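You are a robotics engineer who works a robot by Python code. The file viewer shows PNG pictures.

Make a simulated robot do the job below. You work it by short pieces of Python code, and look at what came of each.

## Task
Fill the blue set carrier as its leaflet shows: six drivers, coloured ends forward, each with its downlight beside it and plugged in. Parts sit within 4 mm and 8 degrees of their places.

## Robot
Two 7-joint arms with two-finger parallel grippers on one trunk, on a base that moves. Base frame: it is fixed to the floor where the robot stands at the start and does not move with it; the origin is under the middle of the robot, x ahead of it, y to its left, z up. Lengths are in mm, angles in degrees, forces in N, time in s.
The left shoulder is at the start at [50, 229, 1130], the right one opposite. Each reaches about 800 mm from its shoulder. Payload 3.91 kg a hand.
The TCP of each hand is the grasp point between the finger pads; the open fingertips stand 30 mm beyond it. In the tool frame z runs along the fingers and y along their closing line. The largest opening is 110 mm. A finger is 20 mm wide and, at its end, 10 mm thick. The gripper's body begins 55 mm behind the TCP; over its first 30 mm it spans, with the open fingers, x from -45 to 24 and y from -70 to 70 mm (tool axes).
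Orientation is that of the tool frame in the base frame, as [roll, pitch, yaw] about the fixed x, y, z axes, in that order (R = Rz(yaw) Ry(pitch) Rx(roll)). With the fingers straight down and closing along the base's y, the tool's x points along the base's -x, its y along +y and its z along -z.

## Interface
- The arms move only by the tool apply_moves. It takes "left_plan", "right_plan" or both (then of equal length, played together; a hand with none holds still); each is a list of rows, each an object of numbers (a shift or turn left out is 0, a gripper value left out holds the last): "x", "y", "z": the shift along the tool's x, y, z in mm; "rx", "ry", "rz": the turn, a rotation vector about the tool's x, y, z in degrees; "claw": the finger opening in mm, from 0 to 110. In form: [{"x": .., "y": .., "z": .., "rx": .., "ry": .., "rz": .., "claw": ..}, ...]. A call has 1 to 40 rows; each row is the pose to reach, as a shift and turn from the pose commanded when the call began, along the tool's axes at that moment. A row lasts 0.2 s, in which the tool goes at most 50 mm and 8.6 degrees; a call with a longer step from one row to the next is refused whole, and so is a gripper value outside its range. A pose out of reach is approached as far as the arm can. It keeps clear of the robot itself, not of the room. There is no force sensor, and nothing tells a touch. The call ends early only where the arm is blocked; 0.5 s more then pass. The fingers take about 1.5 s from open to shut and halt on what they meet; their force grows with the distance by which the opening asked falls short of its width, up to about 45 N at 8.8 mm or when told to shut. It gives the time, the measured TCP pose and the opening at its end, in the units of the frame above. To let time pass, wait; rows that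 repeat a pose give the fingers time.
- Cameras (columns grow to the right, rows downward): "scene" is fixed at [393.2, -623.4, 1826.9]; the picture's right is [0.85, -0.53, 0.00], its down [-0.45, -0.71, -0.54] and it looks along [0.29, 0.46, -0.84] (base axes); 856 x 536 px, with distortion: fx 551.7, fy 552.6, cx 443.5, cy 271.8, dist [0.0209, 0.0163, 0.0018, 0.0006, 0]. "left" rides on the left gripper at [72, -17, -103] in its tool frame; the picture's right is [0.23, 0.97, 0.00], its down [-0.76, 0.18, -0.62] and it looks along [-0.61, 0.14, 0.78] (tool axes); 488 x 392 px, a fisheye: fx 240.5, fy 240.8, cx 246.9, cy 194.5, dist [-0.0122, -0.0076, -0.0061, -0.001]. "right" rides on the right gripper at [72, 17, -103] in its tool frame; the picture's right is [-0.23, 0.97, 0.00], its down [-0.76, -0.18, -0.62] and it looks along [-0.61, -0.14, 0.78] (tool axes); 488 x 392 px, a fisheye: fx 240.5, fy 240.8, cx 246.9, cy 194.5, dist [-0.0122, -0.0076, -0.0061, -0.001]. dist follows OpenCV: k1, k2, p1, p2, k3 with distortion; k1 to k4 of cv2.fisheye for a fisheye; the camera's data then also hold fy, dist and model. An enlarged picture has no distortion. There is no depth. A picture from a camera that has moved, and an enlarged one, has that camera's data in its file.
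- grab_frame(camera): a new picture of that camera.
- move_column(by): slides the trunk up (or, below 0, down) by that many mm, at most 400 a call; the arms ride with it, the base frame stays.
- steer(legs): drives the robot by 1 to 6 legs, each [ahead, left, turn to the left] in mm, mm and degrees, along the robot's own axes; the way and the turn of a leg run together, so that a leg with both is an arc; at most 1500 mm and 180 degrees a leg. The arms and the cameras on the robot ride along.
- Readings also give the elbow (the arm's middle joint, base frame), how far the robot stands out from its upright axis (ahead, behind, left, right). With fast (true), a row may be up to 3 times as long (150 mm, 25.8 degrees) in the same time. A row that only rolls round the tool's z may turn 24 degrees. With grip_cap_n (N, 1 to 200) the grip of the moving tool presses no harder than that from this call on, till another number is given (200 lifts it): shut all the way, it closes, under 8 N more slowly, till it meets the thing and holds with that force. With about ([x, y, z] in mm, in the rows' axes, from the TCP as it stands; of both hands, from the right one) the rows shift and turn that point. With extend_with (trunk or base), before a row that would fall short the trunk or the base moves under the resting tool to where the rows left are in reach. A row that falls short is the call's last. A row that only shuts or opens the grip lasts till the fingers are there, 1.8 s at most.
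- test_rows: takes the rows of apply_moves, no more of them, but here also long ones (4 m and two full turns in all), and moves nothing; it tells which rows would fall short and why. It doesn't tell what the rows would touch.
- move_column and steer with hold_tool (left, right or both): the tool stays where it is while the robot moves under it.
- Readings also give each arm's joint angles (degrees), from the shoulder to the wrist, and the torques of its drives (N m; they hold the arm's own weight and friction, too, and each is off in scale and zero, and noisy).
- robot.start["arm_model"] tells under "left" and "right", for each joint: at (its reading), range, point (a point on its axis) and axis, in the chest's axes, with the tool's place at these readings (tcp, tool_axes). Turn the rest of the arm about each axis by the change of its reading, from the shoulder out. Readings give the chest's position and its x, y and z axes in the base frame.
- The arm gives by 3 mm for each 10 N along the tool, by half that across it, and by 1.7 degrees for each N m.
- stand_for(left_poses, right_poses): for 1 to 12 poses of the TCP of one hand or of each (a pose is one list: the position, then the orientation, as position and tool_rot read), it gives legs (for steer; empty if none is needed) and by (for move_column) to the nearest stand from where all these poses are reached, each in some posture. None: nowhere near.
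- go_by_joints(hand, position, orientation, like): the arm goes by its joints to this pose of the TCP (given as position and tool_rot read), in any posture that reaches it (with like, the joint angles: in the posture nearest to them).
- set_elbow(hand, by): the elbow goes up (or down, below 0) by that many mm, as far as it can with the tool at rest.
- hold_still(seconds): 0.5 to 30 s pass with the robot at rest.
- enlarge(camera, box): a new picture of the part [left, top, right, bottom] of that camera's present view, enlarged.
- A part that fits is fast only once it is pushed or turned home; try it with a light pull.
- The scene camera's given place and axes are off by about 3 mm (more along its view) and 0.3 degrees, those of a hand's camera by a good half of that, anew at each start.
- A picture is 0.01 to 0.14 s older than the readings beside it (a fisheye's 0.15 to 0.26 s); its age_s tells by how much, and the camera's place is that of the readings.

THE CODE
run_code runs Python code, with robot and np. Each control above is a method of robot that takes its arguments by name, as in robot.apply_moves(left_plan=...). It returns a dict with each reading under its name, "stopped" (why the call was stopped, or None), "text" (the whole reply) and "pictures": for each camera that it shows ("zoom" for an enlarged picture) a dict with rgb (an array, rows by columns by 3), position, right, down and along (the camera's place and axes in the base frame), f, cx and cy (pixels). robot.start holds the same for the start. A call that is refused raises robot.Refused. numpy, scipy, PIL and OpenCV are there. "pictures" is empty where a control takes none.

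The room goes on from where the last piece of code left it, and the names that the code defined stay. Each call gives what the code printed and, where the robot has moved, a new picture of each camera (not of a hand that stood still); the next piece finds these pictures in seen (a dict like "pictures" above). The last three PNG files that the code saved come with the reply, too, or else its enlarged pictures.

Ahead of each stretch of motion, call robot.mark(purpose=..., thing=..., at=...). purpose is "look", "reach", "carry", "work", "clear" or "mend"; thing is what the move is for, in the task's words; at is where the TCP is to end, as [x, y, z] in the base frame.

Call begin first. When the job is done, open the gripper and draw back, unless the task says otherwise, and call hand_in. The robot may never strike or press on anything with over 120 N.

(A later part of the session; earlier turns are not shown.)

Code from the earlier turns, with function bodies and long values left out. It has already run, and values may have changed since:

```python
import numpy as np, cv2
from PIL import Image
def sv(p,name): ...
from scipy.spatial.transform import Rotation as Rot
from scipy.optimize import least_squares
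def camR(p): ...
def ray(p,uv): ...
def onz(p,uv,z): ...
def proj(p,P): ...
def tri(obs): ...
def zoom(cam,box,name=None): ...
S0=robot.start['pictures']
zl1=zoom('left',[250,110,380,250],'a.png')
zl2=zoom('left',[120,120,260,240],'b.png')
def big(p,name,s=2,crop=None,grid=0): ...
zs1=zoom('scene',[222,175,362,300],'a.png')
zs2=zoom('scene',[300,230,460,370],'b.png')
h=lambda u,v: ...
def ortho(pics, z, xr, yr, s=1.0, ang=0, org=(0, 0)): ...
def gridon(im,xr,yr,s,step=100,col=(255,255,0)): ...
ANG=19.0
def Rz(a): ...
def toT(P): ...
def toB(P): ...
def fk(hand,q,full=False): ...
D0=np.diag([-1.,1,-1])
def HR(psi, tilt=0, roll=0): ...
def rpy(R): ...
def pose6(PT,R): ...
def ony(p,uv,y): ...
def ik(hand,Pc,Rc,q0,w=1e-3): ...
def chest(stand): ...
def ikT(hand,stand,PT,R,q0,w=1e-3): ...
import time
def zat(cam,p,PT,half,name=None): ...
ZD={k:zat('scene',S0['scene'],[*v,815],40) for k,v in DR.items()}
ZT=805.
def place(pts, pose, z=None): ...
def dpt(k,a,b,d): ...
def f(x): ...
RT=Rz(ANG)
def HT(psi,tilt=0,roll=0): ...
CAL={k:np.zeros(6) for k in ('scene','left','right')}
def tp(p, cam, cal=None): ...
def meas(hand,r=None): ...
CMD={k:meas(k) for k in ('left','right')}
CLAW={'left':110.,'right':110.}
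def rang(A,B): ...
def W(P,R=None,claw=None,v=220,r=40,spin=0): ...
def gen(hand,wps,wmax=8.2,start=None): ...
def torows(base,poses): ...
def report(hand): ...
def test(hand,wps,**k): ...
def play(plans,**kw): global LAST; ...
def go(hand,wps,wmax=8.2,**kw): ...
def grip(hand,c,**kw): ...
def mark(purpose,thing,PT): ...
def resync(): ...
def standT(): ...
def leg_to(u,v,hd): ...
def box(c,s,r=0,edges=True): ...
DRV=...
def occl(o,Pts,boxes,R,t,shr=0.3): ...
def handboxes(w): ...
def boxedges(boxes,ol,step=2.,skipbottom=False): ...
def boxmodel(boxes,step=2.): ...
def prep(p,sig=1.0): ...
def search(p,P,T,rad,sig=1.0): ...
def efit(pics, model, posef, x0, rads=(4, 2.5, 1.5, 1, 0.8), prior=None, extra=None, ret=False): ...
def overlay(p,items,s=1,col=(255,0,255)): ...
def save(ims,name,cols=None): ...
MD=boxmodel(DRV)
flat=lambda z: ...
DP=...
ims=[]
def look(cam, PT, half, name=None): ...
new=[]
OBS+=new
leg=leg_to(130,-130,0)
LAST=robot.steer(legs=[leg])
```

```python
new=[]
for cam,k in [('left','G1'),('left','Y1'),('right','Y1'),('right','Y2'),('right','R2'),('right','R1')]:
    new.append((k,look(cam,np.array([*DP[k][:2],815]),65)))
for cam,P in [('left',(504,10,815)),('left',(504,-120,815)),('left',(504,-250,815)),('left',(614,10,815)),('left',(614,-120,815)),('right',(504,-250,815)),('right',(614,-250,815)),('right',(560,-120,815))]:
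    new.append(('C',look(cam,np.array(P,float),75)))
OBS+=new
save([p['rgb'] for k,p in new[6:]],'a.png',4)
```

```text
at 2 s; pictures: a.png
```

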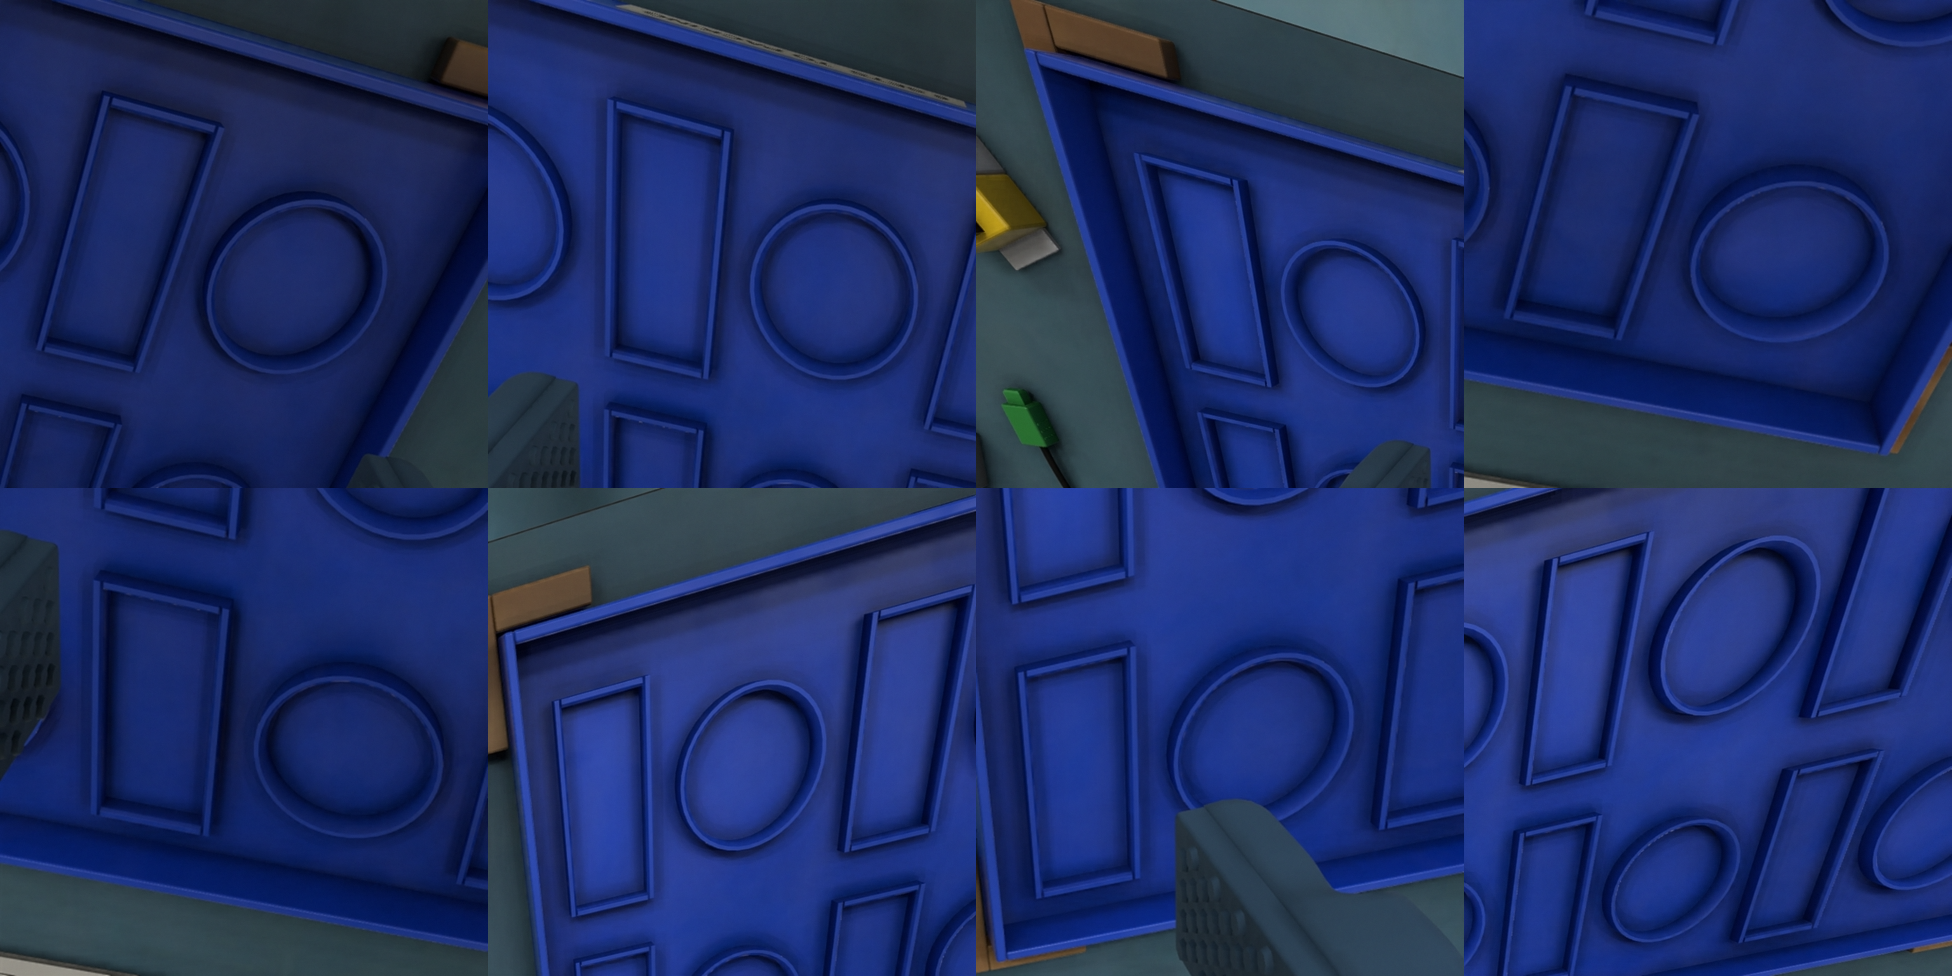

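```python
def search(p,P,T,rad,sig=1.0,B=None):
    uv=proj(p,P);t=proj(p,P+T*.5)-uv;t/=np.linalg.norm(t,axis=1,keepdims=True)+1e-9;n=np.c_[-t[:,1],t[:,0]]
    H,Wd=p['rgb'].shape[:2];ss=np.arange(-rad-1,rad+1.01,.5);g=prep(p,sig)
    acc=0
    for o in (-1.5,0,1.5):
        X=(uv[:,None,:]+n[:,None,:]*ss[None,:,None]+t[:,None,:]*o).astype(np.float32)
        acc=acc+cv2.remap(g,X[...,0],X[...,1],cv2.INTER_LINEAR,borderMode=cv2.BORDER_REPLICATE)/3
    dd=(acc[:,4:]-acc[:,:-4])/2
    G=np.linalg.norm(dd,axis=2);s2=ss[2:-2]
    if B is not None:
        sg=np.sign(((proj(p,P+B*.5)-uv)*n).sum(1));has=np.linalg.norm(B,axis=1)>0
        G=np.where(has[:,None],np.maximum(dd.sum(2)/1.73*sg[:,None],0),G)
    Gw=G*np.exp(-.5*(s2/(rad*.9))**2);j=Gw.argmax(1);ii=np.arange(len(j))
    jj=np.clip(j,1,len(s2)-2);a,b,c=G[ii,jj-1],G[ii,jj],G[ii,jj+1]
    off=np.clip(.5*(a-c)/np.minimum(a-2*b+c,-1e-6),-1,1)*.5
    ok=(uv[:,0]>3)&(uv[:,0]<Wd-4)&(uv[:,1]>3)&(uv[:,1]<H-4)&(j>0)&(j<len(s2)-1)&(b>1.2)
    return uv+n*(s2[jj]+off)[:,None],n,np.minimum(b/8,1)**.5,ok
def efit(pics,model,posef,x0,rads=(4,2.5,1.5,1,.8),prior=None,extra=None,ret=False):
    x=np.array(x0,float);x00=x.copy()
    for rad in rads:
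        R,t=posef(x);M=[]
        for p in pics:
            mm=model(p['position'],R,t);Pl,Tl=mm[:2];Bl=mm[2] if len(mm)>2 else np.zeros_like(Pl)
            P=Pl@R.T+t;k=((P-p['position'])@p['along'])>20
            if 'tool' in p: k&=~occl(p['position'],P,handboxes(p['w']),p['tool'][1],p['tool'][0],0)
            if extra:
                for bx,Rb,tb in extra: k&=~occl(p['position'],P,bx,Rb,tb,-1)
            uv=proj(p,P);k&=(uv>0).all(1)&(uv<p['rgb'].shape[1::-1]).all(1)
            Pl,Tl,P,Bl=Pl[k],Tl[k],P[k],Bl[k]
            if len(P)==0: continue
            sc=p['f']/np.median((P-p['position'])@p['along'])
            e,n,w,ok=search(p,P,Tl@R.T,max(rad*sc,2),B=Bl@R.T)
            M.append((p,Pl[ok],e[ok],n[ok],w[ok],sc))
        def f(x):
            R,t=posef(x);r=[((proj(p,Pl@R.T+t)-e)*n).sum(1)*w/sc for p,Pl,e,n,w,sc in M if len(Pl)]
            if prior is not None: r.append((x-x00)/np.array(prior)*.3)
            return np.concatenate(r)
        s=least_squares(f,x,loss='cauchy',f_scale=rad*.3);x=s.x
    info='n %d med %.2f'%(len(s.fun),np.median(np.abs(s.fun)))
    return (x,info,M) if ret else (x,info)
def overlay(p,items,s=1,col=(255,0,255)):
    im=cv2.resize(p['rgb'],None,fx=s,fy=s,interpolation=cv2.INTER_CUBIC) if s!=1 else p['rgb'].copy()
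    for model,R,t in items:
        Pl=model(p['position'],R,t)[0];P=Pl@R.T+t
        if 'tool' in p: P=P[~occl(p['position'],P,handboxes(p['w']),p['tool'][1],p['tool'][0],0)]
        P=P[((P-p['position'])@p['along'])>20]
        if len(P):
            for u,v in (proj(p,P)+.5)*s-.5:
                if abs(u)<5000 and abs(v)<5000: cv2.circle(im,(int(round(u)),int(round(v))),1,col,-1)
    return im
# carrier frame: origin mid-way between the middle column's two pockets, z at wall tops
CD=dict(L=88.,W=41.,t=3.,Ro=31.,off=66.,pu=110.,pv=130.,du=0.)
def carpts(d,step=3.):
    P=[];T=[];N=[]
    for iu in (-.5,.5):
        for iv in (1,0,-1):
            c=np.array([iu*d['pu'],iv*d['pv'],0])
            for ax,(a,b) in enumerate([(d['L'],d['W']),(d['W'],d['L'])]):
                e=np.eye(3)[ax];g=np.eye(3)[1-ax];nn=24 if ax==0 else 10
                for sgn in (-1,1):
                    for tt in np.linspace(-1,1,nn)*(a/2-6):
                        P+= [c+e*tt+g*sgn*b/2,c+e*tt+g*sgn*(b/2-d['t'])];T+=[e,e];N+=[g*sgn,-g*sgn]
            c=c+[d['du'],d['off'],0]
            for a in np.arange(0,360,6):
                g=np.array([np.cos(np.radians(a)),np.sin(np.radians(a)),0]);e=np.cross([0,0,1],g)
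                P+=[c+g*d['Ro'],c+g*(d['Ro']-d['t'])];T+=[e,e];N+=[g,-g]
    return np.array(P),np.array(T),np.array(N)
CP=carpts(CD)
def MC(o,R,t):
    P,T,N=CP;ol=(o-t)@R;d=ol-P;k=(d*N).sum(1)/d[:,2]>.08
    return P[k],T[k],-N[k]
CAR=np.array([559,-152.4,0,815.5])
carpose=lambda x:(Rz(x[2]),np.array([x[0],x[1],x[3]]))
FITS=[];ims=[]
for k,p in OBS:
    if k=='C':
        x,info,M=efit([p],MC,carpose,CAR,rads=(7,5,3,2,1.2),prior=[10,10,.3,3],ret=True);ims.append(overlay(p,[(MC,*carpose(x))])[:488,:488])
    else:
        x,info,M=efit([p],MD,flat(ZT),DP[k],rads=(9,6,4,2.5,1.5,1),ret=True)
    FITS.append((k,M[0]));print(k,p['cam'],p['position'],x,info)
save(ims[6:10]+ims[11:13],'a.png',3)
```

```text
R1 scene [ 168.8 -717.4 1826.9] [675.7 181.9 -11. ] n 183 med 0.17
G1 scene [ 168.8 -717.4 1826.9] [592.9 301.6  -6.9] n 180 med 0.17
Y1 scene [ 168.8 -717.4 1826.9] [ 481.4 -385.3   31.2] n 171 med 0.08
Y2 scene [ 168.8 -717.4 1826.9] [ 490.8 -563.1  168.5] n 186 med 0.11
R2 scene [ 168.8 -717.4 1826.9] [ 476.7 -699.1   91.8] n 192 med 0.11
G2 scene [ 168.8 -717.4 1826.9] [ 923.6 -549.8   78.1] n 185 med 0.12
C scene [ 168.8 -717.4 1826.9] [ 562.1 -147.1    0.   807.9] n 532 med 0.37
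C scene [ 168.8 -717.4 1826.9] [ 559.3 -150.6   -0.   814.6] n 565 med 0.27
G1 left [ 272.5  -53.4 1141.8] [587.9 295.2  -7.6] n 158 med 0.34
Y2 left [ 272.5  -53.4 1141.8] [ 485.5 -561.5  168. ] n 167 med 0.37
Y1 right [ 215.  -330.9 1223.8] [ 476.1 -389.2   31. ] n 171 med 0.40
Y2 right [ 215.  -330.9 1223.8] [ 495.3 -566.4  168. ] n 123 med 0.28
R2 right [ 215.  -330.9 1223.8] [ 470.4 -698.7   91.3] n 106 med 0.20
R1 right [ 215.  -330.9 1223.8] [669.7 172.7 -11.3] n 153 med 0.35
C left [ 272.5  -53.4 1141.8] [ 555.3 -157.3   -0.2  814.8] n 164 med 0.35
C left [ 272.5  -53.4 1141.8] [ 554.8 -155.2    0.2  817.1] n 158 med 0.26
C right [ 215.  -330.9 1223.8] [ 557.1 -156.4    0.1  811.9] n 359 med 0.35
C right [ 215.  -330.9 1223.8] [ 556.9 -156.4   -0.2  810.7] n 434 med 0.36
G1 left [ 406.2  -85.9 1142.9] [590.1 297.1  -7.6] n 167 med 0.22
Y1 left [ 406.2  -85.9 1142.9] [ 478.6 -387.1   30.8] n 179 med 0.46
Y1 right [ 444.1 -367.7 1223.9] [ 481.4 -390.5   31. ] n 190 med 0.36
Y2 right [ 444.1 -367.7 1223.9] [ 490.6 -565.7  168.6] n 164 med 0.23
R2 right [ 444.1 -367.7 1223.9] [ 476.2 -700.1   92.1] n 149 med 0.25
R1 right [ 444.1 -367.7 1223.9] [673.6 170.6 -11.6] n 175 med 0.35
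C left [ 406.2  -85.9 1142.9] [ 556.2 -155.5   -0.   817.1] n 154 med 0.18
C left [ 406.2  -85.9 1142.9] [ 556.2 -155.5    0.1  817.3] n 188 med 0.18
C left [ 406.2  -85.9 1142.9] [ 557.5 -157.8    0.   809.5] n 173 med 0.31
C left [ 406.2  -85.9 1142.9] [ 555.5 -155.2   -0.2  816.9] n 142 med 0.24
C left [ 406.2  -85.9 1142.9] [ 555.4 -155.4   -0.2  816.9] n 144 med 0.20
C right [ 444.1 -367.7 1223.9] [ 558.9 -157.5   -0.3  812.4] n 221 med 0.26
C right [ 444.1 -367.7 1223.9] [ 559.1 -157.    -0.1  810.8] n 165 med 0.30
C right [ 444.1 -367.7 1223.9] [ 559.2 -156.3   -0.4  809.6] n 369 med 0.40
at 2 s; pictures: a.png
```

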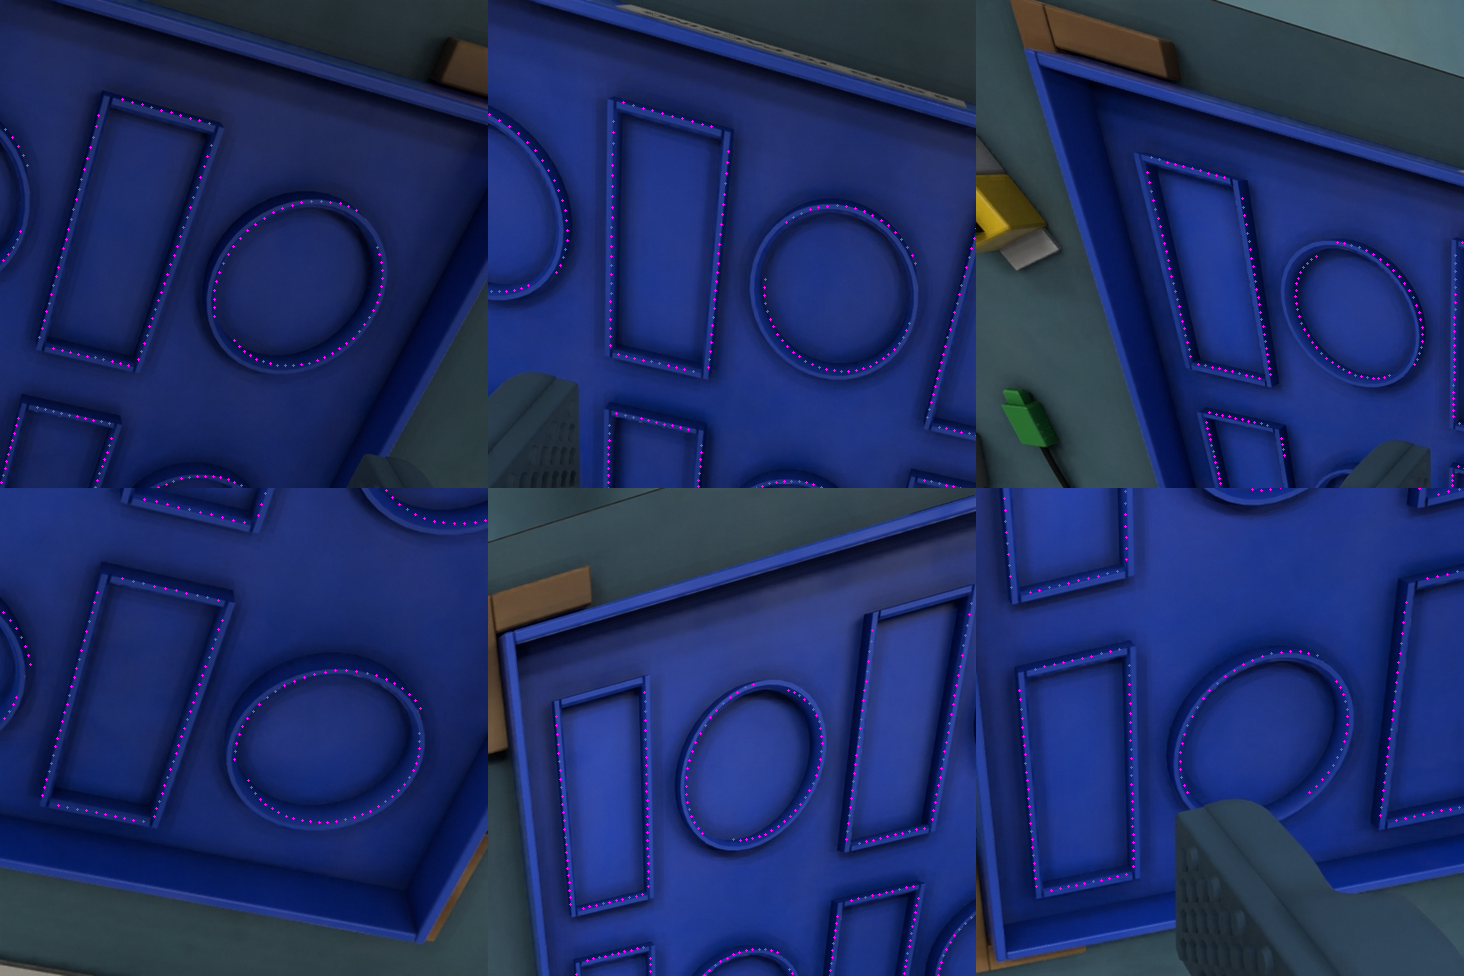

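```python
def carpts(d):
    P=[];T=[];N=[]
    for iu in (-.5,.5):
        for iv in (1,0,-1):
            c=np.array([iu*d['pu'],iv*d['pv'],0])
            for ax,(a,b) in enumerate([(d['L'],d['W']),(d['W'],d['L'])]):
                e=np.eye(3)[ax];g=np.eye(3)[1-ax];nn=24 if ax==0 else 10
                for sgn in (-1,1):
                    for tt in np.linspace(-1,1,nn)*(a/2-6):
                        P+= [c+e*tt+g*sgn*b/2,c+e*tt+g*sgn*(b/2-d['t'])];T+=[e,e];N+=[g*sgn,-g*sgn]
            c=c+[d['du'],d['off'],d['rz']]
            for a in np.arange(0,360,6):
                g=np.array([np.cos(np.radians(a)),np.sin(np.radians(a)),0]);e=np.cross([0,0,1],g)
                P+=[c+g*d['Ro'],c+g*(d['Ro']-d['tr'])];T+=[e,e];N+=[g,-g]
    return np.array(P),np.array(T),np.array(N)
CD=dict(L=88.,W=41.,t=3.,Ro=31.,tr=3.,off=66.,pu=110.,pv=130.,du=0.,rz=1.)
DK=['L','W','t','Ro','tr','off','pu','pv','du','rz']
CP0=carpts(CD);CD0=dict(CD)
CJ=np.array([carpts({**CD,k:CD[k]+1})[0]-CP0[0] for k in DK])
STOP={}
def stopkey(p): return (p['cam'],)+tuple(np.round(p['raw']['position'],1))
def recal(p,c,s=None):
    q=tp(p['raw'],p['cam'],c if s is None else c+s)
    for k in p:
        if k in('tool','w') or k.startswith('g'): q[k]=p[k]
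    return q
def bundle(rads=(3,2,1.2,.8),verbose=True):
    global ZT,CAR,CP,CD
    dk=sorted({k for k,p in OBS if k!='C'});sk=sorted({stopkey(p) for k,p in OBS if p['cam']!='scene'})
    for s_ in sk: STOP.setdefault(s_,np.zeros(6))
    cams=['scene','left','right']
    x=np.r_[ZT,CAR,[CD[k]-CD0[k] for k in DK],np.concatenate([CAL[c] for c in cams]),np.concatenate([DP[k] for k in dk]),np.concatenate([STOP[s_] for s_ in sk])]
    i1=5;i2=i1+len(DK);i3=i2+18;i4=i3+3*len(dk)
    sig=np.r_[[1e4]*5,[2,2,1,2,1,2,.2,.2,.5,2],[3,3,5,.3,.3,.3],[1.7]*3,[.17]*3,[1.7]*3,[.17]*3,[1e4]*(3*len(dk)),np.tile([.5]*3+[.08]*3,len(sk))]
    mu=np.zeros(len(x));mu[:5]=x[:5];mu[i3:i4]=x[i3:i4]
    def camof(x,p):
        c=x[i2+6*cams.index(p['cam']):][:6]
        if p['cam']!='scene': c=c+x[i4+6*sk.index(stopkey(p)):][:6]
        return c
    def poseof(x,k): return carpose(x[1:5]) if k=='C' else flat(x[0])(x[i3+3*dk.index(k):][:3])
    for p in [p for k,p in OBS]: prep(p)
    for rad in rads:
        M=[]
        Pc=CP0[0]+np.tensordot(x[i1:i2],CJ,1)
        for k,p in OBS:
            q=recal(p,camof(x,p));R,t=poseof(x,k)
            if k=='C':
                d=(q['position']-t)@R-Pc;idx=np.where((d*CP0[2]).sum(1)/d[:,2]>.08)[0];Pl,Tl,Bl=Pc[idx],CP0[1][idx],-CP0[2][idx]
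            else:
                Pl,Tl=MD(q['position'],R,t);Bl=np.zeros_like(Pl);idx=np.arange(len(Pl))
            P=Pl@R.T+t;kk=((P-q['position'])@q['along'])>20
            if 'tool' in q: kk&=~occl(q['position'],P,handboxes(q['w']),q['tool'][1],q['tool'][0],0)
            uv=proj(q,P);kk&=(uv>0).all(1)&(uv<q['rgb'].shape[1::-1]).all(1)
            Pl,Tl,Bl,P,idx=Pl[kk],Tl[kk],Bl[kk],P[kk],idx[kk]
            sc=q['f']/np.median((P-q['position'])@q['along'])
            e,n,w,ok=search(q,P,Tl@R.T,max(rad*sc,2),B=Bl@R.T)
            Rr=RT.T@camR(p['raw']);orr=toT(p['raw']['position'])
            M.append((k,p,idx[ok],Pl[ok],e[ok],n[ok],w[ok]*.5,sc,Rr,orr))
        def f(x,split=False):
            r=[];Pc=CP0[0]+np.tensordot(x[i1:i2],CJ,1)
            for k,p,idx,Pl,e,n,w,sc,Rr,orr in M:
                c=camof(x,p);R,t=poseof(x,k);P=(Pc[idx] if k=='C' else Pl)@R.T+t
                cc=(P-orr-Rr@c[:3])@(Rr@Rot.from_rotvec(np.radians(c[3:])).as_matrix())
                uv=cc[:,:2]/cc[:,2:]*p['f']+[p['cx'],p['cy']]
                d=((uv-e)*n).sum(1)/sc;fs=rad*.3
                r.append(d if split else np.sign(d)*fs*np.sqrt(np.log1p((d/fs)**2))*w/.3)
            if split: return r
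            return np.concatenate(r+[(x-mu)/sig])
        s=least_squares(f,x,method='lm',max_nfev=6*len(x));x=s.x
    ZT=x[0];CAR=x[1:5].copy();CD={k:CD0[k]+x[i1+i] for i,k in enumerate(DK)};CP=carpts(CD)
    for i,c in enumerate(cams): CAL[c]=x[i2+6*i:][:6].copy()
    for i,k in enumerate(dk): DP[k]=x[i3+3*i:][:3].copy()
    for i,k in enumerate(sk): STOP[k]=x[i4+6*i:][:6].copy()
    sd=np.sqrt(np.diag(np.linalg.inv(s.jac.T@s.jac)))
    if verbose:
        print('ZT %.1f +-%.1f'%(ZT,sd[0]),'CAR',CAR.round(2).tolist(),sd[1:5]);print({k:round(float(v),1) for k,v in CD.items()})
        for c in cams: print(c,CAL[c].round(2).tolist(),sd[i2+6*cams.index(c):][:6].round(2).tolist())
        print({k:DP[k].round(1).tolist() for k in dk});print(np.round([np.median(np.abs(r)) for r in f(x,True)],2).tolist())
        print(np.array([STOP[k] for k in sk]).round(2).tolist())
CAR=np.array([557.,-155,0,813])
t0=time.time();bundle(rads=(7,5,3,2,1.2,.8));print(time.time()-t0)
```

```text
ZT 800.8 +-1.2 CAR [557.93, -155.78, -0.06, 811.89] [1.  1.  0.1 1.2]
{'L': 87.7, 'W': 40.5, 't': 3.5, 'Ro': 31.5, 'tr': 1.6, 'off': 64.0, 'pu': 110.2, 'pv': 130.2, 'du': -0.1, 'rz': 2.3}
scene [4.53, 2.67, -1.27, -0.11, -0.06, 0.05] [1.44, 1.28, 1.3, 0.04, 0.06, 0.08]
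left [1.03, -1.39, 1.6, -0.21, -0.12, -0.1] [0.98, 1.05, 1.11, 0.07, 0.08, 0.09]
right [1.74, 0.55, -2.74, -0.08, -0.11, -0.1] [1.0, 1.1, 1.14, 0.07, 0.08, 0.08]
{'G1': [592.2, 298.6, -7.1], 'G2': [923.3, -555.1, 78.1], 'R1': [675.2, 178.6, -11.2], 'R2': [475.7, -704.7, 91.8], 'Y1': [480.5, -389.9, 31.1], 'Y2': [489.9, -568.2, 168.5]}
[0.16, 0.14, 0.06, 0.09, 0.06, 0.09, 0.06, 0.08, 0.22, 0.18, 0.08, 0.07, 0.05, 0.26, 0.05, 0.1, 0.13, 0.73, 0.19, 0.28, 0.1, 0.09, 0.09, 0.21, 0.07, 0.06, 0.08, 0.1, 0.08, 0.08, 0.11, 0.09]
[[0.32, 0.22, -0.24, -0.05, 0.02, 0.01], [-0.23, -0.34, 0.38, 0.0, -0.04, -0.03], [0.05, 0.32, 0.15, -0.04, -0.05, 0.01], [0.1, -0.27, -0.39, 0.02, 0.02, -0.03]]
69.6860933303833
at 2 s; pictures: none, as the robot has not moved
```

```python
def pocket(row,col):  # row 0 front,1 back ; col 0 left..2 right
    R,t=carpose(CAR);return t+R@[(row-.5)*110,(1-col)*130,0]
def ring(row,col):
    R,t=carpose(CAR);return t+R@[(row-.5)*110,(1-col)*130+CD['off'],0]
ZG=ZT+12+30
x=DP['R1'];pk=pocket(1,0)
wp=[W([x[0],x[1],ZG+70],HT(x[2]),56),W([x[0],x[1],ZG]),W([x[0],x[1],ZG+70]),W([pk[0],pk[1],ZG+70],HT(180),spin=1),W([pk[0],pk[1],ZG])]
test('left',wp)
x=DP['G1'];pk=pocket(0,1)
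wp+=[W([pk[0]+110,pk[1]+130,ZG+70]),W([x[0],x[1],ZG+70],HT(180+x[2])),W([x[0],x[1],ZG]),W([x[0],x[1],ZG+70]),W([pk[0],pk[1],ZG+70],HT(0),spin=-1),W([pk[0],pk[1],ZG])]
test('left',wp)
```

```text
38 rows: every row is in reach
73 rows: every row is in reach
at 2 s; pictures: scene
```

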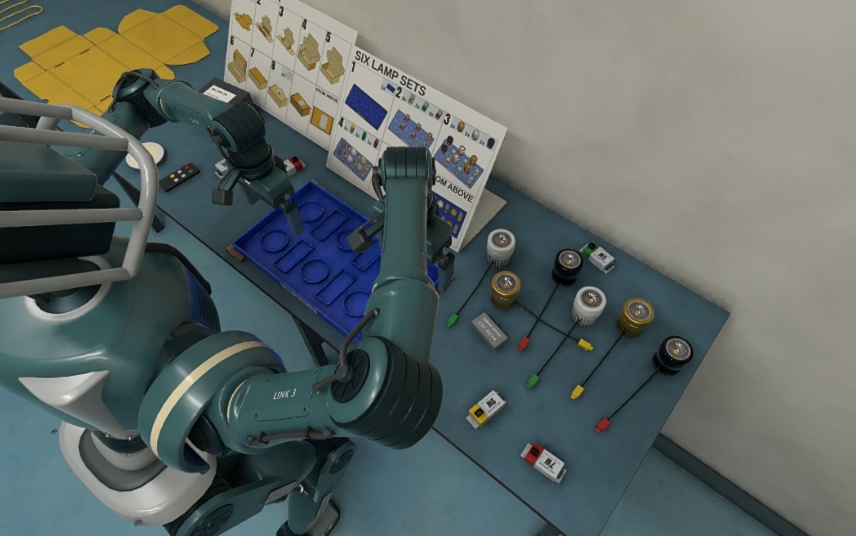

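```python
x=DP['R1']
mark('reach','red driver',[x[0],x[1],ZG])
go('left',[W([x[0]-10,x[1]-10,ZG+90],HT(x[2]),56),W([x[0],x[1],ZG+35],v=150)])
p=look('left',np.array([x[0],x[1],ZT+12]),65)
x2,info=efit([p],MD,lambda x:(Rz(x[2]),np.array([x[0],x[1],x[3]])),[*x,ZT],prior=[9,9,9,3]);print(x,x2,info)
OBS.append(('R1',p))
save([overlay(p,[(MD,Rz(x2[2]),np.array([x2[0],x2[1],x2[3]]))],2)],'a.png')
```

```text
left t 4.5 at [674.  179.2 880.2] err [-1.3  0.7  2.4] [0.02, 0.1, 0.28] w 55.4 q [  79.   46.  -84.   76.  -97.   87. -161.] chest z 1132.8
[675.2 178.6 -11.2] [678.8 176.  -10.9 799.3] n 165 med 0.06
at 5 s; pictures: scene, left, a.png
```

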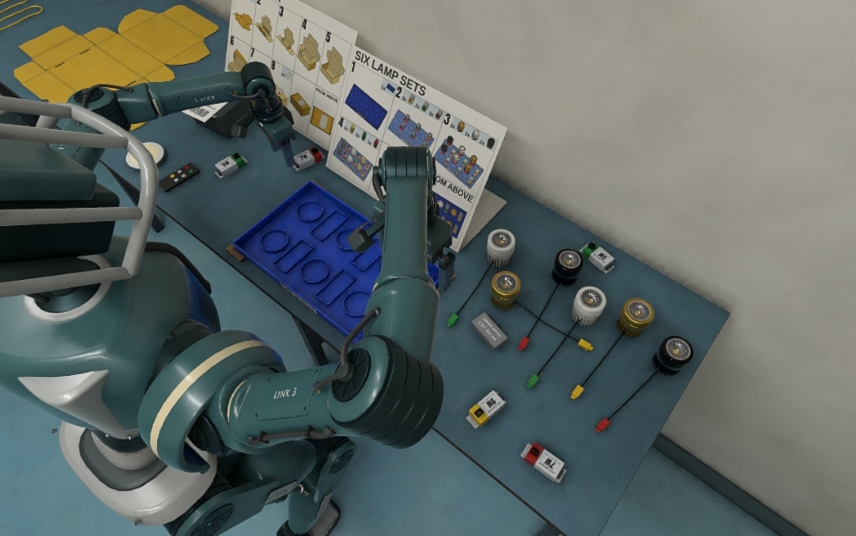

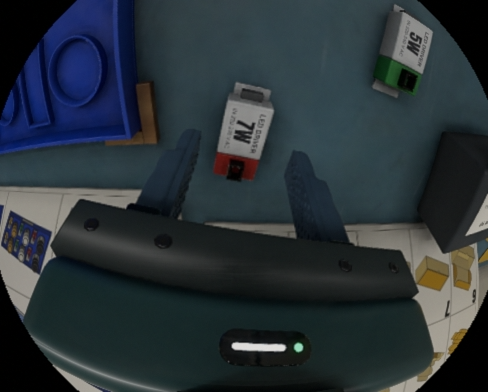

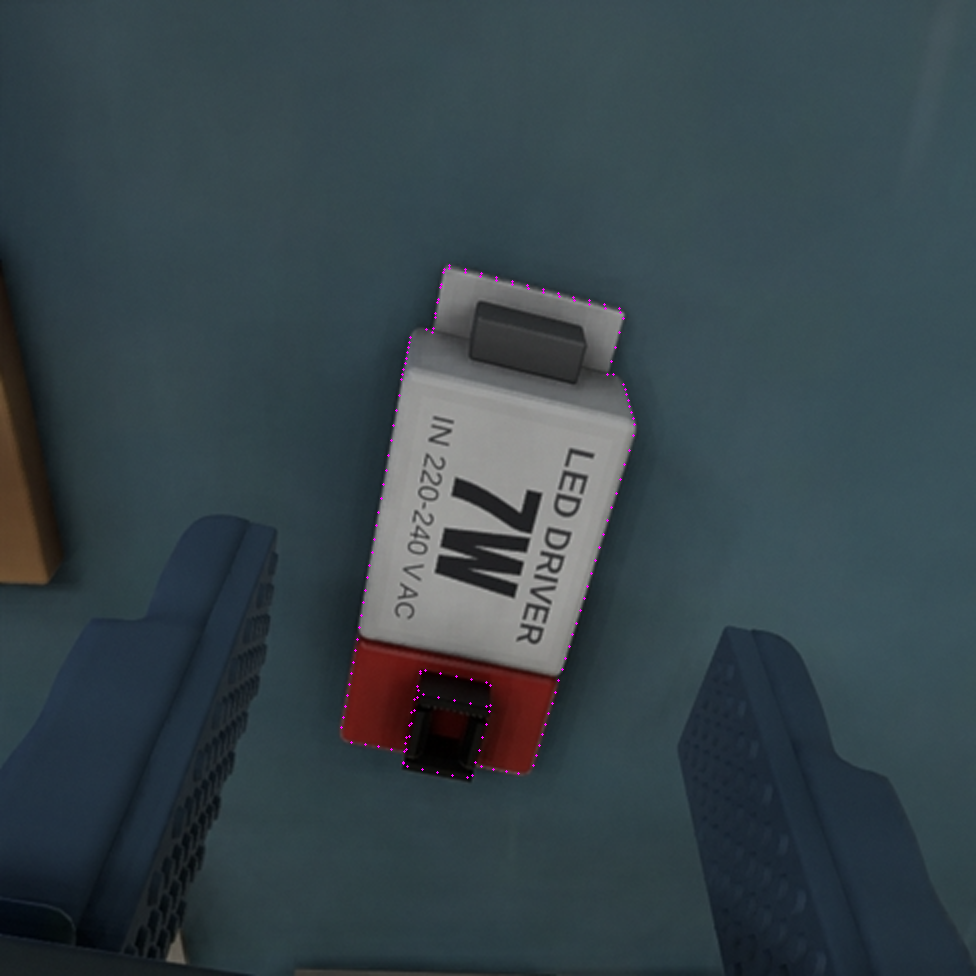

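```python
Pm,Rm=meas('left')
print('cam in tool',Rm.T@(toT(p['raw']['position'])-Pm),Rm.T@(p['position']-Pm))
def toolpic(p,cal=None):
    # picture with pose in the tool frame (nominal mount + calibration)
    cam=p['cam'];s=-1 if cam=='left' else 1
    c=CAL[cam] if cal is None else cal
    R=MOUNT[cam];o=np.array([72,17*s,-103.])+R@c[:3];R=R@Rot.from_rotvec(np.radians(c[3:])).as_matrix()
    q=dict(p);q.update(position=o,right=R[:,0],down=R[:,1],along=R[:,2],tool=(np.zeros(3),np.eye(3)));return q
MOUNT={}
for cam in ('left','right'):
    Rt=Rot.from_euler('xyz',robot.start[cam+'_tool_rot'],degrees=True).as_matrix()
    MOUNT[cam]=Rt.T@camR(S0[cam]);print(cam,MOUNT[cam].T.round(4).tolist(),Rt.T@(S0[cam]['position']-robot.start[cam+'_position']))
for cal in (np.zeros(6),CAL['left']):
    q=toolpic(p,cal)
    print([onz(q,h(*uv),30) for uv in [(276,528),(727,627),(679,750),(257,692)]])
print(Rm.T@camR(p['raw'])@np.eye(3) if 0 else (Rm.T@RT.T@camR(p['raw'])).T.round(4).tolist())
f1=look('left',Pm+Rm@[0,27,20],25);f2=look('left',Pm+Rm@[0,-27,20],25)
save([f2['rgb'],f1['rgb']],'a.png')
```

```text
cam in tool [  73.2  -17.5 -101.4] [ 73.5 -16.5 -99.3]
left [[0.2265, 0.974, -0.0013], [-0.7615, 0.1762, -0.6238], [-0.6074, 0.1423, 0.7816]] [  72.2  -17.3 -103. ]
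right [[-0.2289, 0.9734, -0.0027], [-0.7614, -0.1807, -0.6226], [-0.6065, -0.1405, 0.7826]] [  73.7   16.2 -103.6]
[array([ 10.2, -30.8,  30. ]), array([ 9.9, 27.9, 30. ]), array([-9.9, 28. , 30. ]), array([-13.8, -30.8,  30. ])]
[array([ 10.8, -29.8,  30. ]), array([10.6, 28. , 30. ]), array([-8.9, 28.2, 30. ]), array([-12.9, -29.9,  30. ])]
[[0.2272, 0.9739, -0.0021], [-0.7607, 0.1761, -0.6247], [-0.608, 0.1435, 0.7808]]
at 5 s; pictures: a.png
```

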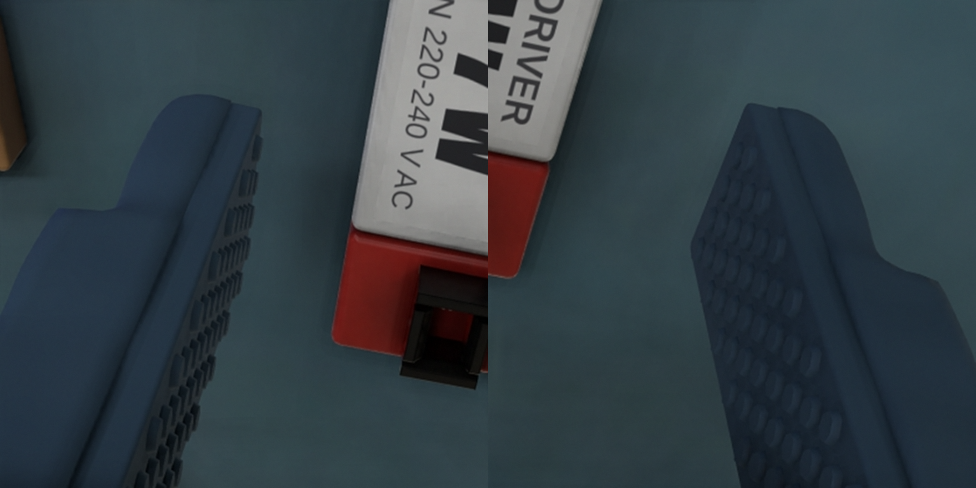

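```python
def rel(a,b): return camR(a).T@(b['position']-a['position']),np.degrees(Rot.from_matrix(camR(a).T@camR(b)).as_rotvec())
l1=[p for k,p in OBS if p['cam']=='left'];r1=[p for k,p in OBS if p['cam']=='right']
np.set_printoptions(precision=2)
print(rel(l1[0]['raw'],r1[0]['raw']));print(rel(l1[-2]['raw'],r1[-1]['raw']))
print(l1[0]['raw']['position'],S0['left']['position'],p['raw']['position'],f1['raw']['position'],seen['left']['position'],LAST['pictures']['left']['position'] if 'left' in LAST['pictures'] else None)
g=robot.grab_frame(camera='right');print(g['pictures']['right']['position'],r1[-1]['raw']['position'],LAST['right_position'],g.keys())
print(LAST['text'])
np.set_printoptions(precision=1)
Pr,Rr=meas('right')
f3=look('right',Pr+Rr@[0,55,20],25);f4=look('right',Pr+Rr@[0,-55,20],25)
save([f4['rgb'],f3['rgb']],'a.png')
```

```text
(array([-281.82,   28.95,  -82.28]), array([  0.04, -16.36,  20.49]))
(array([-282.66,   28.2 ,  -81.96]), array([ -0.09, -16.49,  20.47]))
[ 275.1   38.2 1141.8] [ 275.1   38.2 1141.8] [509.1 361.3 981.7] [509.1 361.3 981.7] [509.1 361.3 981.7] None
[ 539.9 -203.1 1224. ] [ 539.6 -203.1 1223.9] [614.5, -194.6, 1119.2] dict_keys(['stopped', 'text', 'taken', 'pictures'])
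time: 4.5
left_position: [578.9, 388.9, 880.2]
left_tool_rot: [180.0, -0.1, -171.9]
left_width: 55.4
left_joint angles: [78.9, 45.7, -83.7, 76.3, -97.2, 86.6, -161.0]
left_joint torques: [15.58, 1.46, 5.93, 1.16, -0.03, 0.08, 0.19]
left_elbow: [284.3, 425.7, 1088.3]
right_position: [614.5, -194.6, 1119.2]
right_tool_rot: [180.0, 0.0, -160.5]
right_width: 110.0
right_joint angles: [-20.5, 135.2, 35.4, 110.7, -48.4, 81.7, -140.2]
right_joint torques: [7.38, 4.22, 3.32, -5.2, -0.03, -0.01, 0.06]
right_elbow: [451.2, -443.7, 1337.8]
left joints allow a turn about the tool's z of: [10.0, -330.0]
trunk travel left (down, up): [-350.0, 153.0]
robot x, y, heading: [163.5, -76.5, 19.5]
stands out: [592.0, 295.0, 500.0, 514.0]
chest position: [165.8, -78.3, 1132.8]
chest axes: [[0.9432, 0.3323, 0.0], [-0.3323, 0.9432, 0.0], [0.0, 0.0, 1.0]]
at 5 s; pictures: a.png
```

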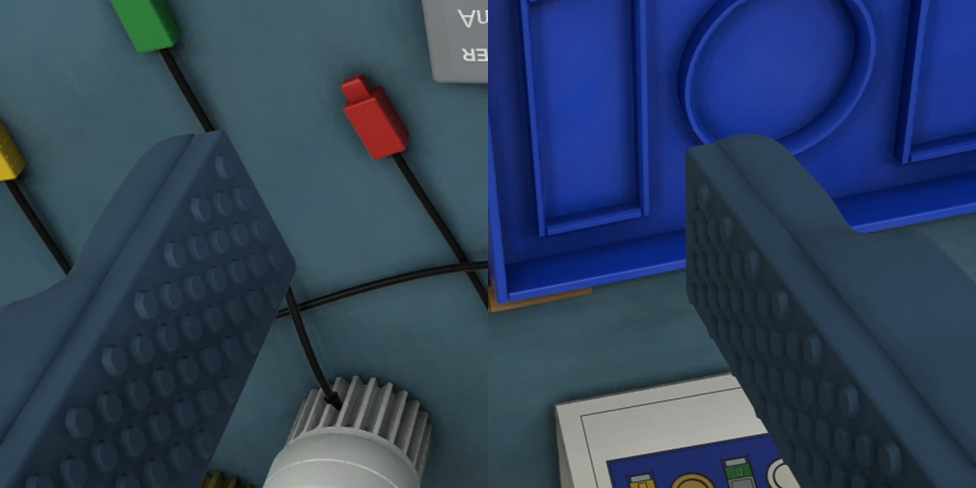

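```python
def orth(M):
    u,s,vt=np.linalg.svd(M);return u@vt
MOUNT={'left':orth(np.array([[.228,.9737,0],[-.7612,.178,-.6234],[-.607,.1422,.7819]]).T),'right':orth(np.array([[-.228,.9737,0],[-.7612,-.178,-.6234],[-.607,-.1422,.7819]]).T)}
MPOS={'left':np.array([72.3,-17,-103.]),'right':np.array([72.3,17,-103.])}
def fuse(p):
    cam=p['cam']
    if cam=='scene' or p.get('fused'): return p
    Pm,Rm=p['tool'];raw=p['raw']
    Rc=RT.T@camR(raw)@MOUNT[cam].T;R=orth(Rm+Rc)
    Pc=toT(raw['position'])-R@MPOS[cam];P=(Pm+Pc)/2
    RB=RT@R@MOUNT[cam];raw=dict(raw);raw.update(position=toB(P+R@MPOS[cam]),right=RB[:,0],down=RB[:,1],along=RB[:,2])
    q=tp(raw,cam);q.update(tool=(P,R),w=p['w'],fused=True);return q
_look=look
def look(cam,PT,half,name=None): return fuse(_look(cam,np.array(PT,float),half,name))
def toolpic(p,cal=None):
    cam=p['cam'];c=CAL[cam] if cal is None else cal
    R=MOUNT[cam];o=MPOS[cam]+R@c[:3];R=R@Rot.from_rotvec(np.radians(c[3:])).as_matrix()
    q=dict(p);q.update(position=o,right=R[:,0],down=R[:,1],along=R[:,2],tool=(np.zeros(3),np.eye(3)));return q
OBS=[(k,fuse(p)) for k,p in OBS];STOP={}
pR1=OBS[-1][1]
OBS.append(('G1',look('left',[*DP['G1'][:2],ZT+12],60)))
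OBS.append(('C',look('left',[614,20,812],70)))
def FO(p,cam,w,l): 
    q=dict(p);q['cam']=cam;return [(q,w,sx,sy,np.array(uv,float)) for sx,sy,uv in l]
FING=FO(pR1,'left',55.4,[(1,-1,h(276,528)),(1,1,h(727,627)),(-1,1,h(679,750))])+FO(f2,'left',55.4,[(1,-1,(262,108))])+FO(f1,'left',55.4,[(1,1,(748-488,102)),(-1,1,(691-488,247))])\
 +FO(zl1,'left',110,[(1,1,h(541,381)),(-1,1,h(463,528))])+FO(zl2,'left',110,[(1,-1,(154,62)),(-1,-1,(155,148))])\
 +FO(f4,'right',110,[(1,-1,(220,131)),(-1,-1,(296,272))])+FO(f3,'right',110,[(1,1,(199,149)),(-1,1,(200,302))])
def fingres(cal,dl,hw):
    r=[]
    for q,w,sx,sy,uv in FING:
        P=onz(toolpic(q,cal[q['cam']]),uv,30);r+=[P[0]-sx*hw,P[1]-sy*(w/2+dl)]
    return np.array(r)
print(fingres(CAL,1.2,10).reshape(-1,2).T)
import inspect
FP=np.array([1.2,10.])
def bundle(rads=(2,1.2,.8),verbose=True):
    global ZT,CAR,CP,CD,FP
    dk=sorted({k for k,p in OBS if k!='C'});sk=sorted({stopkey(p) for k,p in OBS if p['cam']!='scene'})
    for s_ in sk: STOP.setdefault(s_,np.zeros(6))
    cams=['scene','left','right']
    x=np.r_[ZT,CAR,[CD[k]-CD0[k] for k in DK],np.concatenate([CAL[c] for c in cams]),np.concatenate([DP[k] for k in dk]),np.concatenate([STOP[s_] for s_ in sk]),FP]
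    i1=5;i2=i1+len(DK);i3=i2+18;i4=i3+3*len(dk)
    sig=np.r_[[1e4]*5,[2,2,1,2,1,2,.1,.1,.5,2],[3,3,5,.3,.3,.3],[1.7]*3,[.17]*3,[1.7]*3,[.17]*3,[1e4]*(3*len(dk)),np.tile([.4]*3+[.06]*3,len(sk)),.5,.2]
    mu=np.zeros(len(x));mu[:5]=x[:5];mu[i3:i4]=x[i3:i4];mu[-2:]=[1,9.9]
    def camidx(p): return (i2+6*cams.index(p['cam']),None if p['cam']=='scene' else i4+6*sk.index(stopkey(p)))
    def camof(x,ij): return x[ij[0]:ij[0]+6]+(0 if ij[1] is None else x[ij[1]:ij[1]+6])
    def poseof(x,k): return carpose(x[1:5]) if k=='C' else flat(x[0])(x[i3+3*dk.index(k):][:3])
    for k,p in OBS: prep(p)
    for rad in rads:
        M=[];Pc=CP0[0]+np.tensordot(x[i1:i2],CJ,1)
        for k,p in OBS:
            ij=camidx(p);q=recal(p,camof(x,ij));R,t=poseof(x,k)
            if k=='C':
                d=(q['position']-t)@R-Pc;idx=np.where((d*CP0[2]).sum(1)/d[:,2]>.08)[0];Pl,Tl,Bl=Pc[idx],CP0[1][idx],-CP0[2][idx]
            else:
                Pl,Tl=MD(q['position'],R,t);Bl=np.zeros_like(Pl);idx=np.arange(len(Pl))
            P=Pl@R.T+t;kk=((P-q['position'])@q['along'])>20
            if 'tool' in q: kk&=~occl(q['position'],P,handboxes(q['w']),q['tool'][1],q['tool'][0],0)
            uv=proj(q,P);kk&=(uv>0).all(1)&(uv<q['rgb'].shape[1::-1]).all(1)
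            Pl,Tl,Bl,P,idx=Pl[kk],Tl[kk],Bl[kk],P[kk],idx[kk]
            if len(P)<5: continue
            sc=q['f']/np.median((P-q['position'])@q['along'])
            e,n,w,ok=search(q,P,Tl@R.T,max(rad*sc,2),B=Bl@R.T)
            dep=list(range(ij[0],ij[0]+6))+([] if ij[1] is None else list(range(ij[1],ij[1]+6)))+(list(range(1,i2)) if k=='C' else [0]+list(range(i3+3*dk.index(k),i3+3*dk.index(k)+3)))
            M.append((k,p,idx[ok],Pl[ok],e[ok],n[ok],w[ok]*.3,sc,RT.T@camR(p['raw']),toT(p['raw']['position']),ij,dep))
        def one(x,m):
            k,p,idx,Pl,e,n,w,sc,Rr,orr,ij,dep=m
            c=camof(x,ij);R,t=poseof(x,k);P=(CP0[0][idx]+np.tensordot(x[i1:i2],CJ[:,idx],1) if k=='C' else Pl)@R.T+t
            cc=(P-orr-Rr@c[:3])@(Rr@Rot.from_rotvec(np.radians(c[3:])).as_matrix())
            return ((cc[:,:2]/cc[:,2:]*p['f']+[p['cx'],p['cy']]-e)*n).sum(1)/sc
        ff=lambda x:fingres({'left':x[i2+6:i2+12],'right':x[i2+12:i2+18]},x[-2],x[-1])/.35
        for it in range(4):
            A=np.diag(1/sig**2);b=-(x-mu)/sig**2
            def add(fn,dep,wf):
                r=fn(x);J=np.array([(fn(x+1e-3*np.eye(len(x))[j])-r)/1e-3 for j in dep]).T;ww=wf(r)
                A[np.ix_(dep,dep)]+=J.T@(J*ww[:,None]);b[dep]-=J.T@(r*ww)
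            for m in M: add(lambda x:one(x,m),m[-1],lambda r:(m[6]/.3)**2/(1+(r/(rad*.3))**2))
            add(ff,list(range(i2+6,i2+18))+[len(x)-2,len(x)-1],lambda r:1/(1+(r/2)**2))
            x=x+np.linalg.solve(A,b)
    ZT=x[0];CAR=x[1:5].copy();CD={k:CD0[k]+x[i1+i] for i,k in enumerate(DK)};CP=carpts(CD);FP=x[-2:].copy()
    for i,c in enumerate(cams): CAL[c]=x[i2+6*i:][:6].copy()
    for i,k in enumerate(dk): DP[k]=x[i3+3*i:][:3].copy()
    for i,k in enumerate(sk): STOP[k]=x[i4+6*i:][:6].copy()
    sd=np.sqrt(np.diag(np.linalg.inv(A)))
    if verbose:
        print('ZT %.1f +-%.1f'%(ZT,sd[0]),'CAR',CAR.round(2).tolist(),sd[1:5],FP);print({k:round(float(v),1) for k,v in CD.items()})
        for c in cams: print(c,CAL[c].round(2).tolist(),sd[i2+6*cams.index(c):][:6].round(2).tolist())
        print({k:DP[k].round(1).tolist() for k in dk});print(np.round([np.median(np.abs(one(x,m))) for m in M],2).tolist())
        print('stops max',np.abs(np.array([STOP[k] for k in sk])).max(0).round(2).tolist(),'fing',np.abs(ff(x)).max()*.35)
bundle(rads=(6,4,3,2,1.2,.8))
```

```text
[[ 1.1  1.   1.5  1.3  1.2  1.7  1.   1.6  1.4  3.6  0.7  0.5  0.6 -0.1]
 [-1.  -1.  -0.8 -0.8 -1.1 -1.  -1.1 -1.1 -0.7 -0.7 -1.  -1.1 -0.5 -0.5]]
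ZT 800.4 +-0.7 CAR [558.66, -155.59, -0.04, 811.61] [0.4 0.2 0.1 0.7] [1.2 9.9]
{'L': 87.6, 'W': 40.4, 't': 3.5, 'Ro': 31.4, 'tr': 1.6, 'off': 63.9, 'pu': 110.0, 'pv': 130.0, 'du': -0.1, 'rz': 2.2}
scene [4.21, 1.91, 0.97, -0.12, -0.04, 0.02] [1.13, 1.01, 0.9, 0.05, 0.05, 0.05]
left [1.42, -0.09, 2.56, -0.18, -0.05, -0.06] [0.17, 0.23, 0.69, 0.06, 0.05, 0.05]
right [2.46, 0.8, -2.05, -0.04, -0.1, -0.08] [0.22, 0.26, 0.67, 0.06, 0.05, 0.05]
{'G1': [592.8, 298.2, -7.2], 'G2': [923.9, -554.2, 78.2], 'R1': [675.7, 178.3, -11.1], 'R2': [476.9, -703.7, 91.8], 'Y1': [481.5, -389.3, 31.2], 'Y2': [491.0, -567.4, 168.6]}
[0.18, 0.14, 0.06, 0.09, 0.07, 0.1, 0.06, 0.08, 0.24, 0.18, 0.1, 0.05, 0.05, 0.29, 0.05, 0.1, 0.13, 0.71, 0.21, 0.31, 0.11, 0.11, 0.11, 0.24, 0.06, 0.06, 0.1, 0.09, 0.08, 0.09, 0.1, 0.09, 0.1, 0.14, 0.22]
stops max [0.49, 0.29, 0.58, 0.03, 0.05, 0.04] fing 2.1293297034702334
at 5 s; pictures: 122_zoom.png, 124_zoom.png
```

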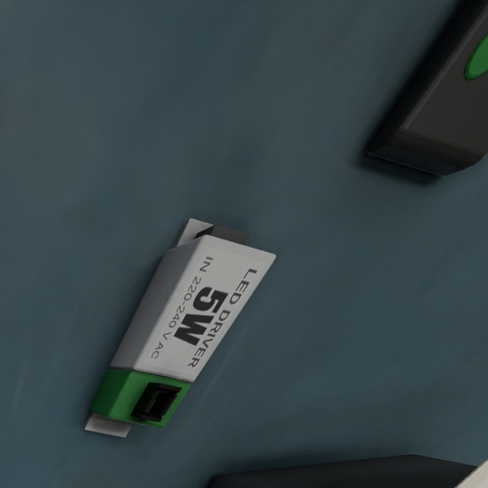

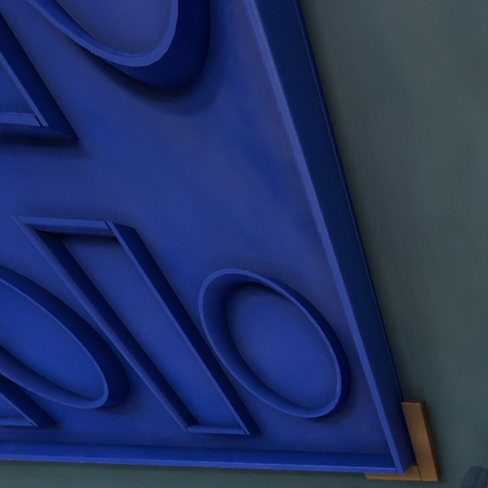

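```python
def toolnow(hand):
    raw=robot.grab_frame(camera=hand)['pictures'][hand];p=tp(raw,hand);p['tool']=meas(hand);p['w']=LAST[hand+'_width'];return fuse(p)['tool']
def corr(hand,P,R,tool=None):
    Pt,Rt=tool or toolnow(hand);Pc,Rc=CMD[hand]
    return np.array(P,float)+(Pc-Pt),R@Rt.T@Rc
def fitdrv(p,x0,z,prior=(9,9,9,1.5),**k):
    x,info=efit([p],MD,lambda x:(Rz(x[2]),np.array([x[0],x[1],x[3]])),[*x0,z],prior=list(prior),**k);return x,info
def inhand(p,model,R0,t0,prior=(3,3,3,3,3,3),rads=(3,2,1.2,.8,.6),**k):
    q=toolpic(p);pf=lambda x:(Rot.from_rotvec(np.radians(x[3:])).as_matrix()@R0,t0+x[:3])
    x,info=efit([q],model,pf,np.zeros(6),rads=rads,prior=list(prior),**k);R,t=pf(x)
    print('in hand t',t,'rot',x[3:],info);return R,t,overlay(q,[(model,R,t)])
ZG=ZT+42
x,info=fitdrv(recal(pR1,CAL['left']),DP['R1'],ZT);print(x,info)
P,R=corr('left',[x[0],x[1],x[3]+42],HT(x[2]),pR1['tool'])
go('left',[W(P,R,50,v=120)])
grip('left',0,grip_cap_n=25)
pk=pocket(1,0)
mark('carry','red driver',[pk[0],pk[1],ZG+3])
go('left',[W(P+[0,0,62],R,v=200),W([pk[0]+10,pk[1]+40,ZG+62],HT(160),spin=1),W([pk[0],pk[1],ZG+22],HT(180),v=150)])
p=look('left',[pk[0],pk[1],ZT+25],62)
Rh,th,im=inhand(p,MD,D0,np.array([0,0,42.]))
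c,info=efit([p],MC,carpose,CAR,prior=[5,5,1,1],rads=(3,2,1.2,.8),extra=[(DRV,p['tool'][1]@Rh,p['tool'][0]+p['tool'][1]@th)]);print(c,info)
save([im,overlay(p,[(MC,*carpose(c))])],'a.png')
```

```text
[680.6 176.6 -10.8 800.1] n 165 med 0.05
left t 5.7 at [682.7 175.9 841.2] err [ 0.4 -0.2  0.8] [0.1, 0.15, 0.2] w 50.3 q [  76.   43.  -85.   72.  -99.   82. -163.] chest z 1132.8
left t 7.8 at [682.5 176.3 841.6] err [0.2 0.2 1.2] [0.1, 0.15, 0.2] w 0.0 q [  76.   43.  -85.   72.  -99.   82. -162.] chest z 1132.8
left t 13.7 at [614.3 -25.6 864.9] err [0.6 0.  0.5] [0.1, -0.3, 0.2] w 0.0 q [  73.   27.  -81.   90. -105.   91.   61.] chest z 1132.5
in hand t [-1.7  0.8 52.9] rot [-5.6 -1.7 -0. ] n 78 med 0.07
[ 560.4 -155.5    0.1  811.1] n 92 med 0.06
at 14 s; pictures: scene, left, a.png
```

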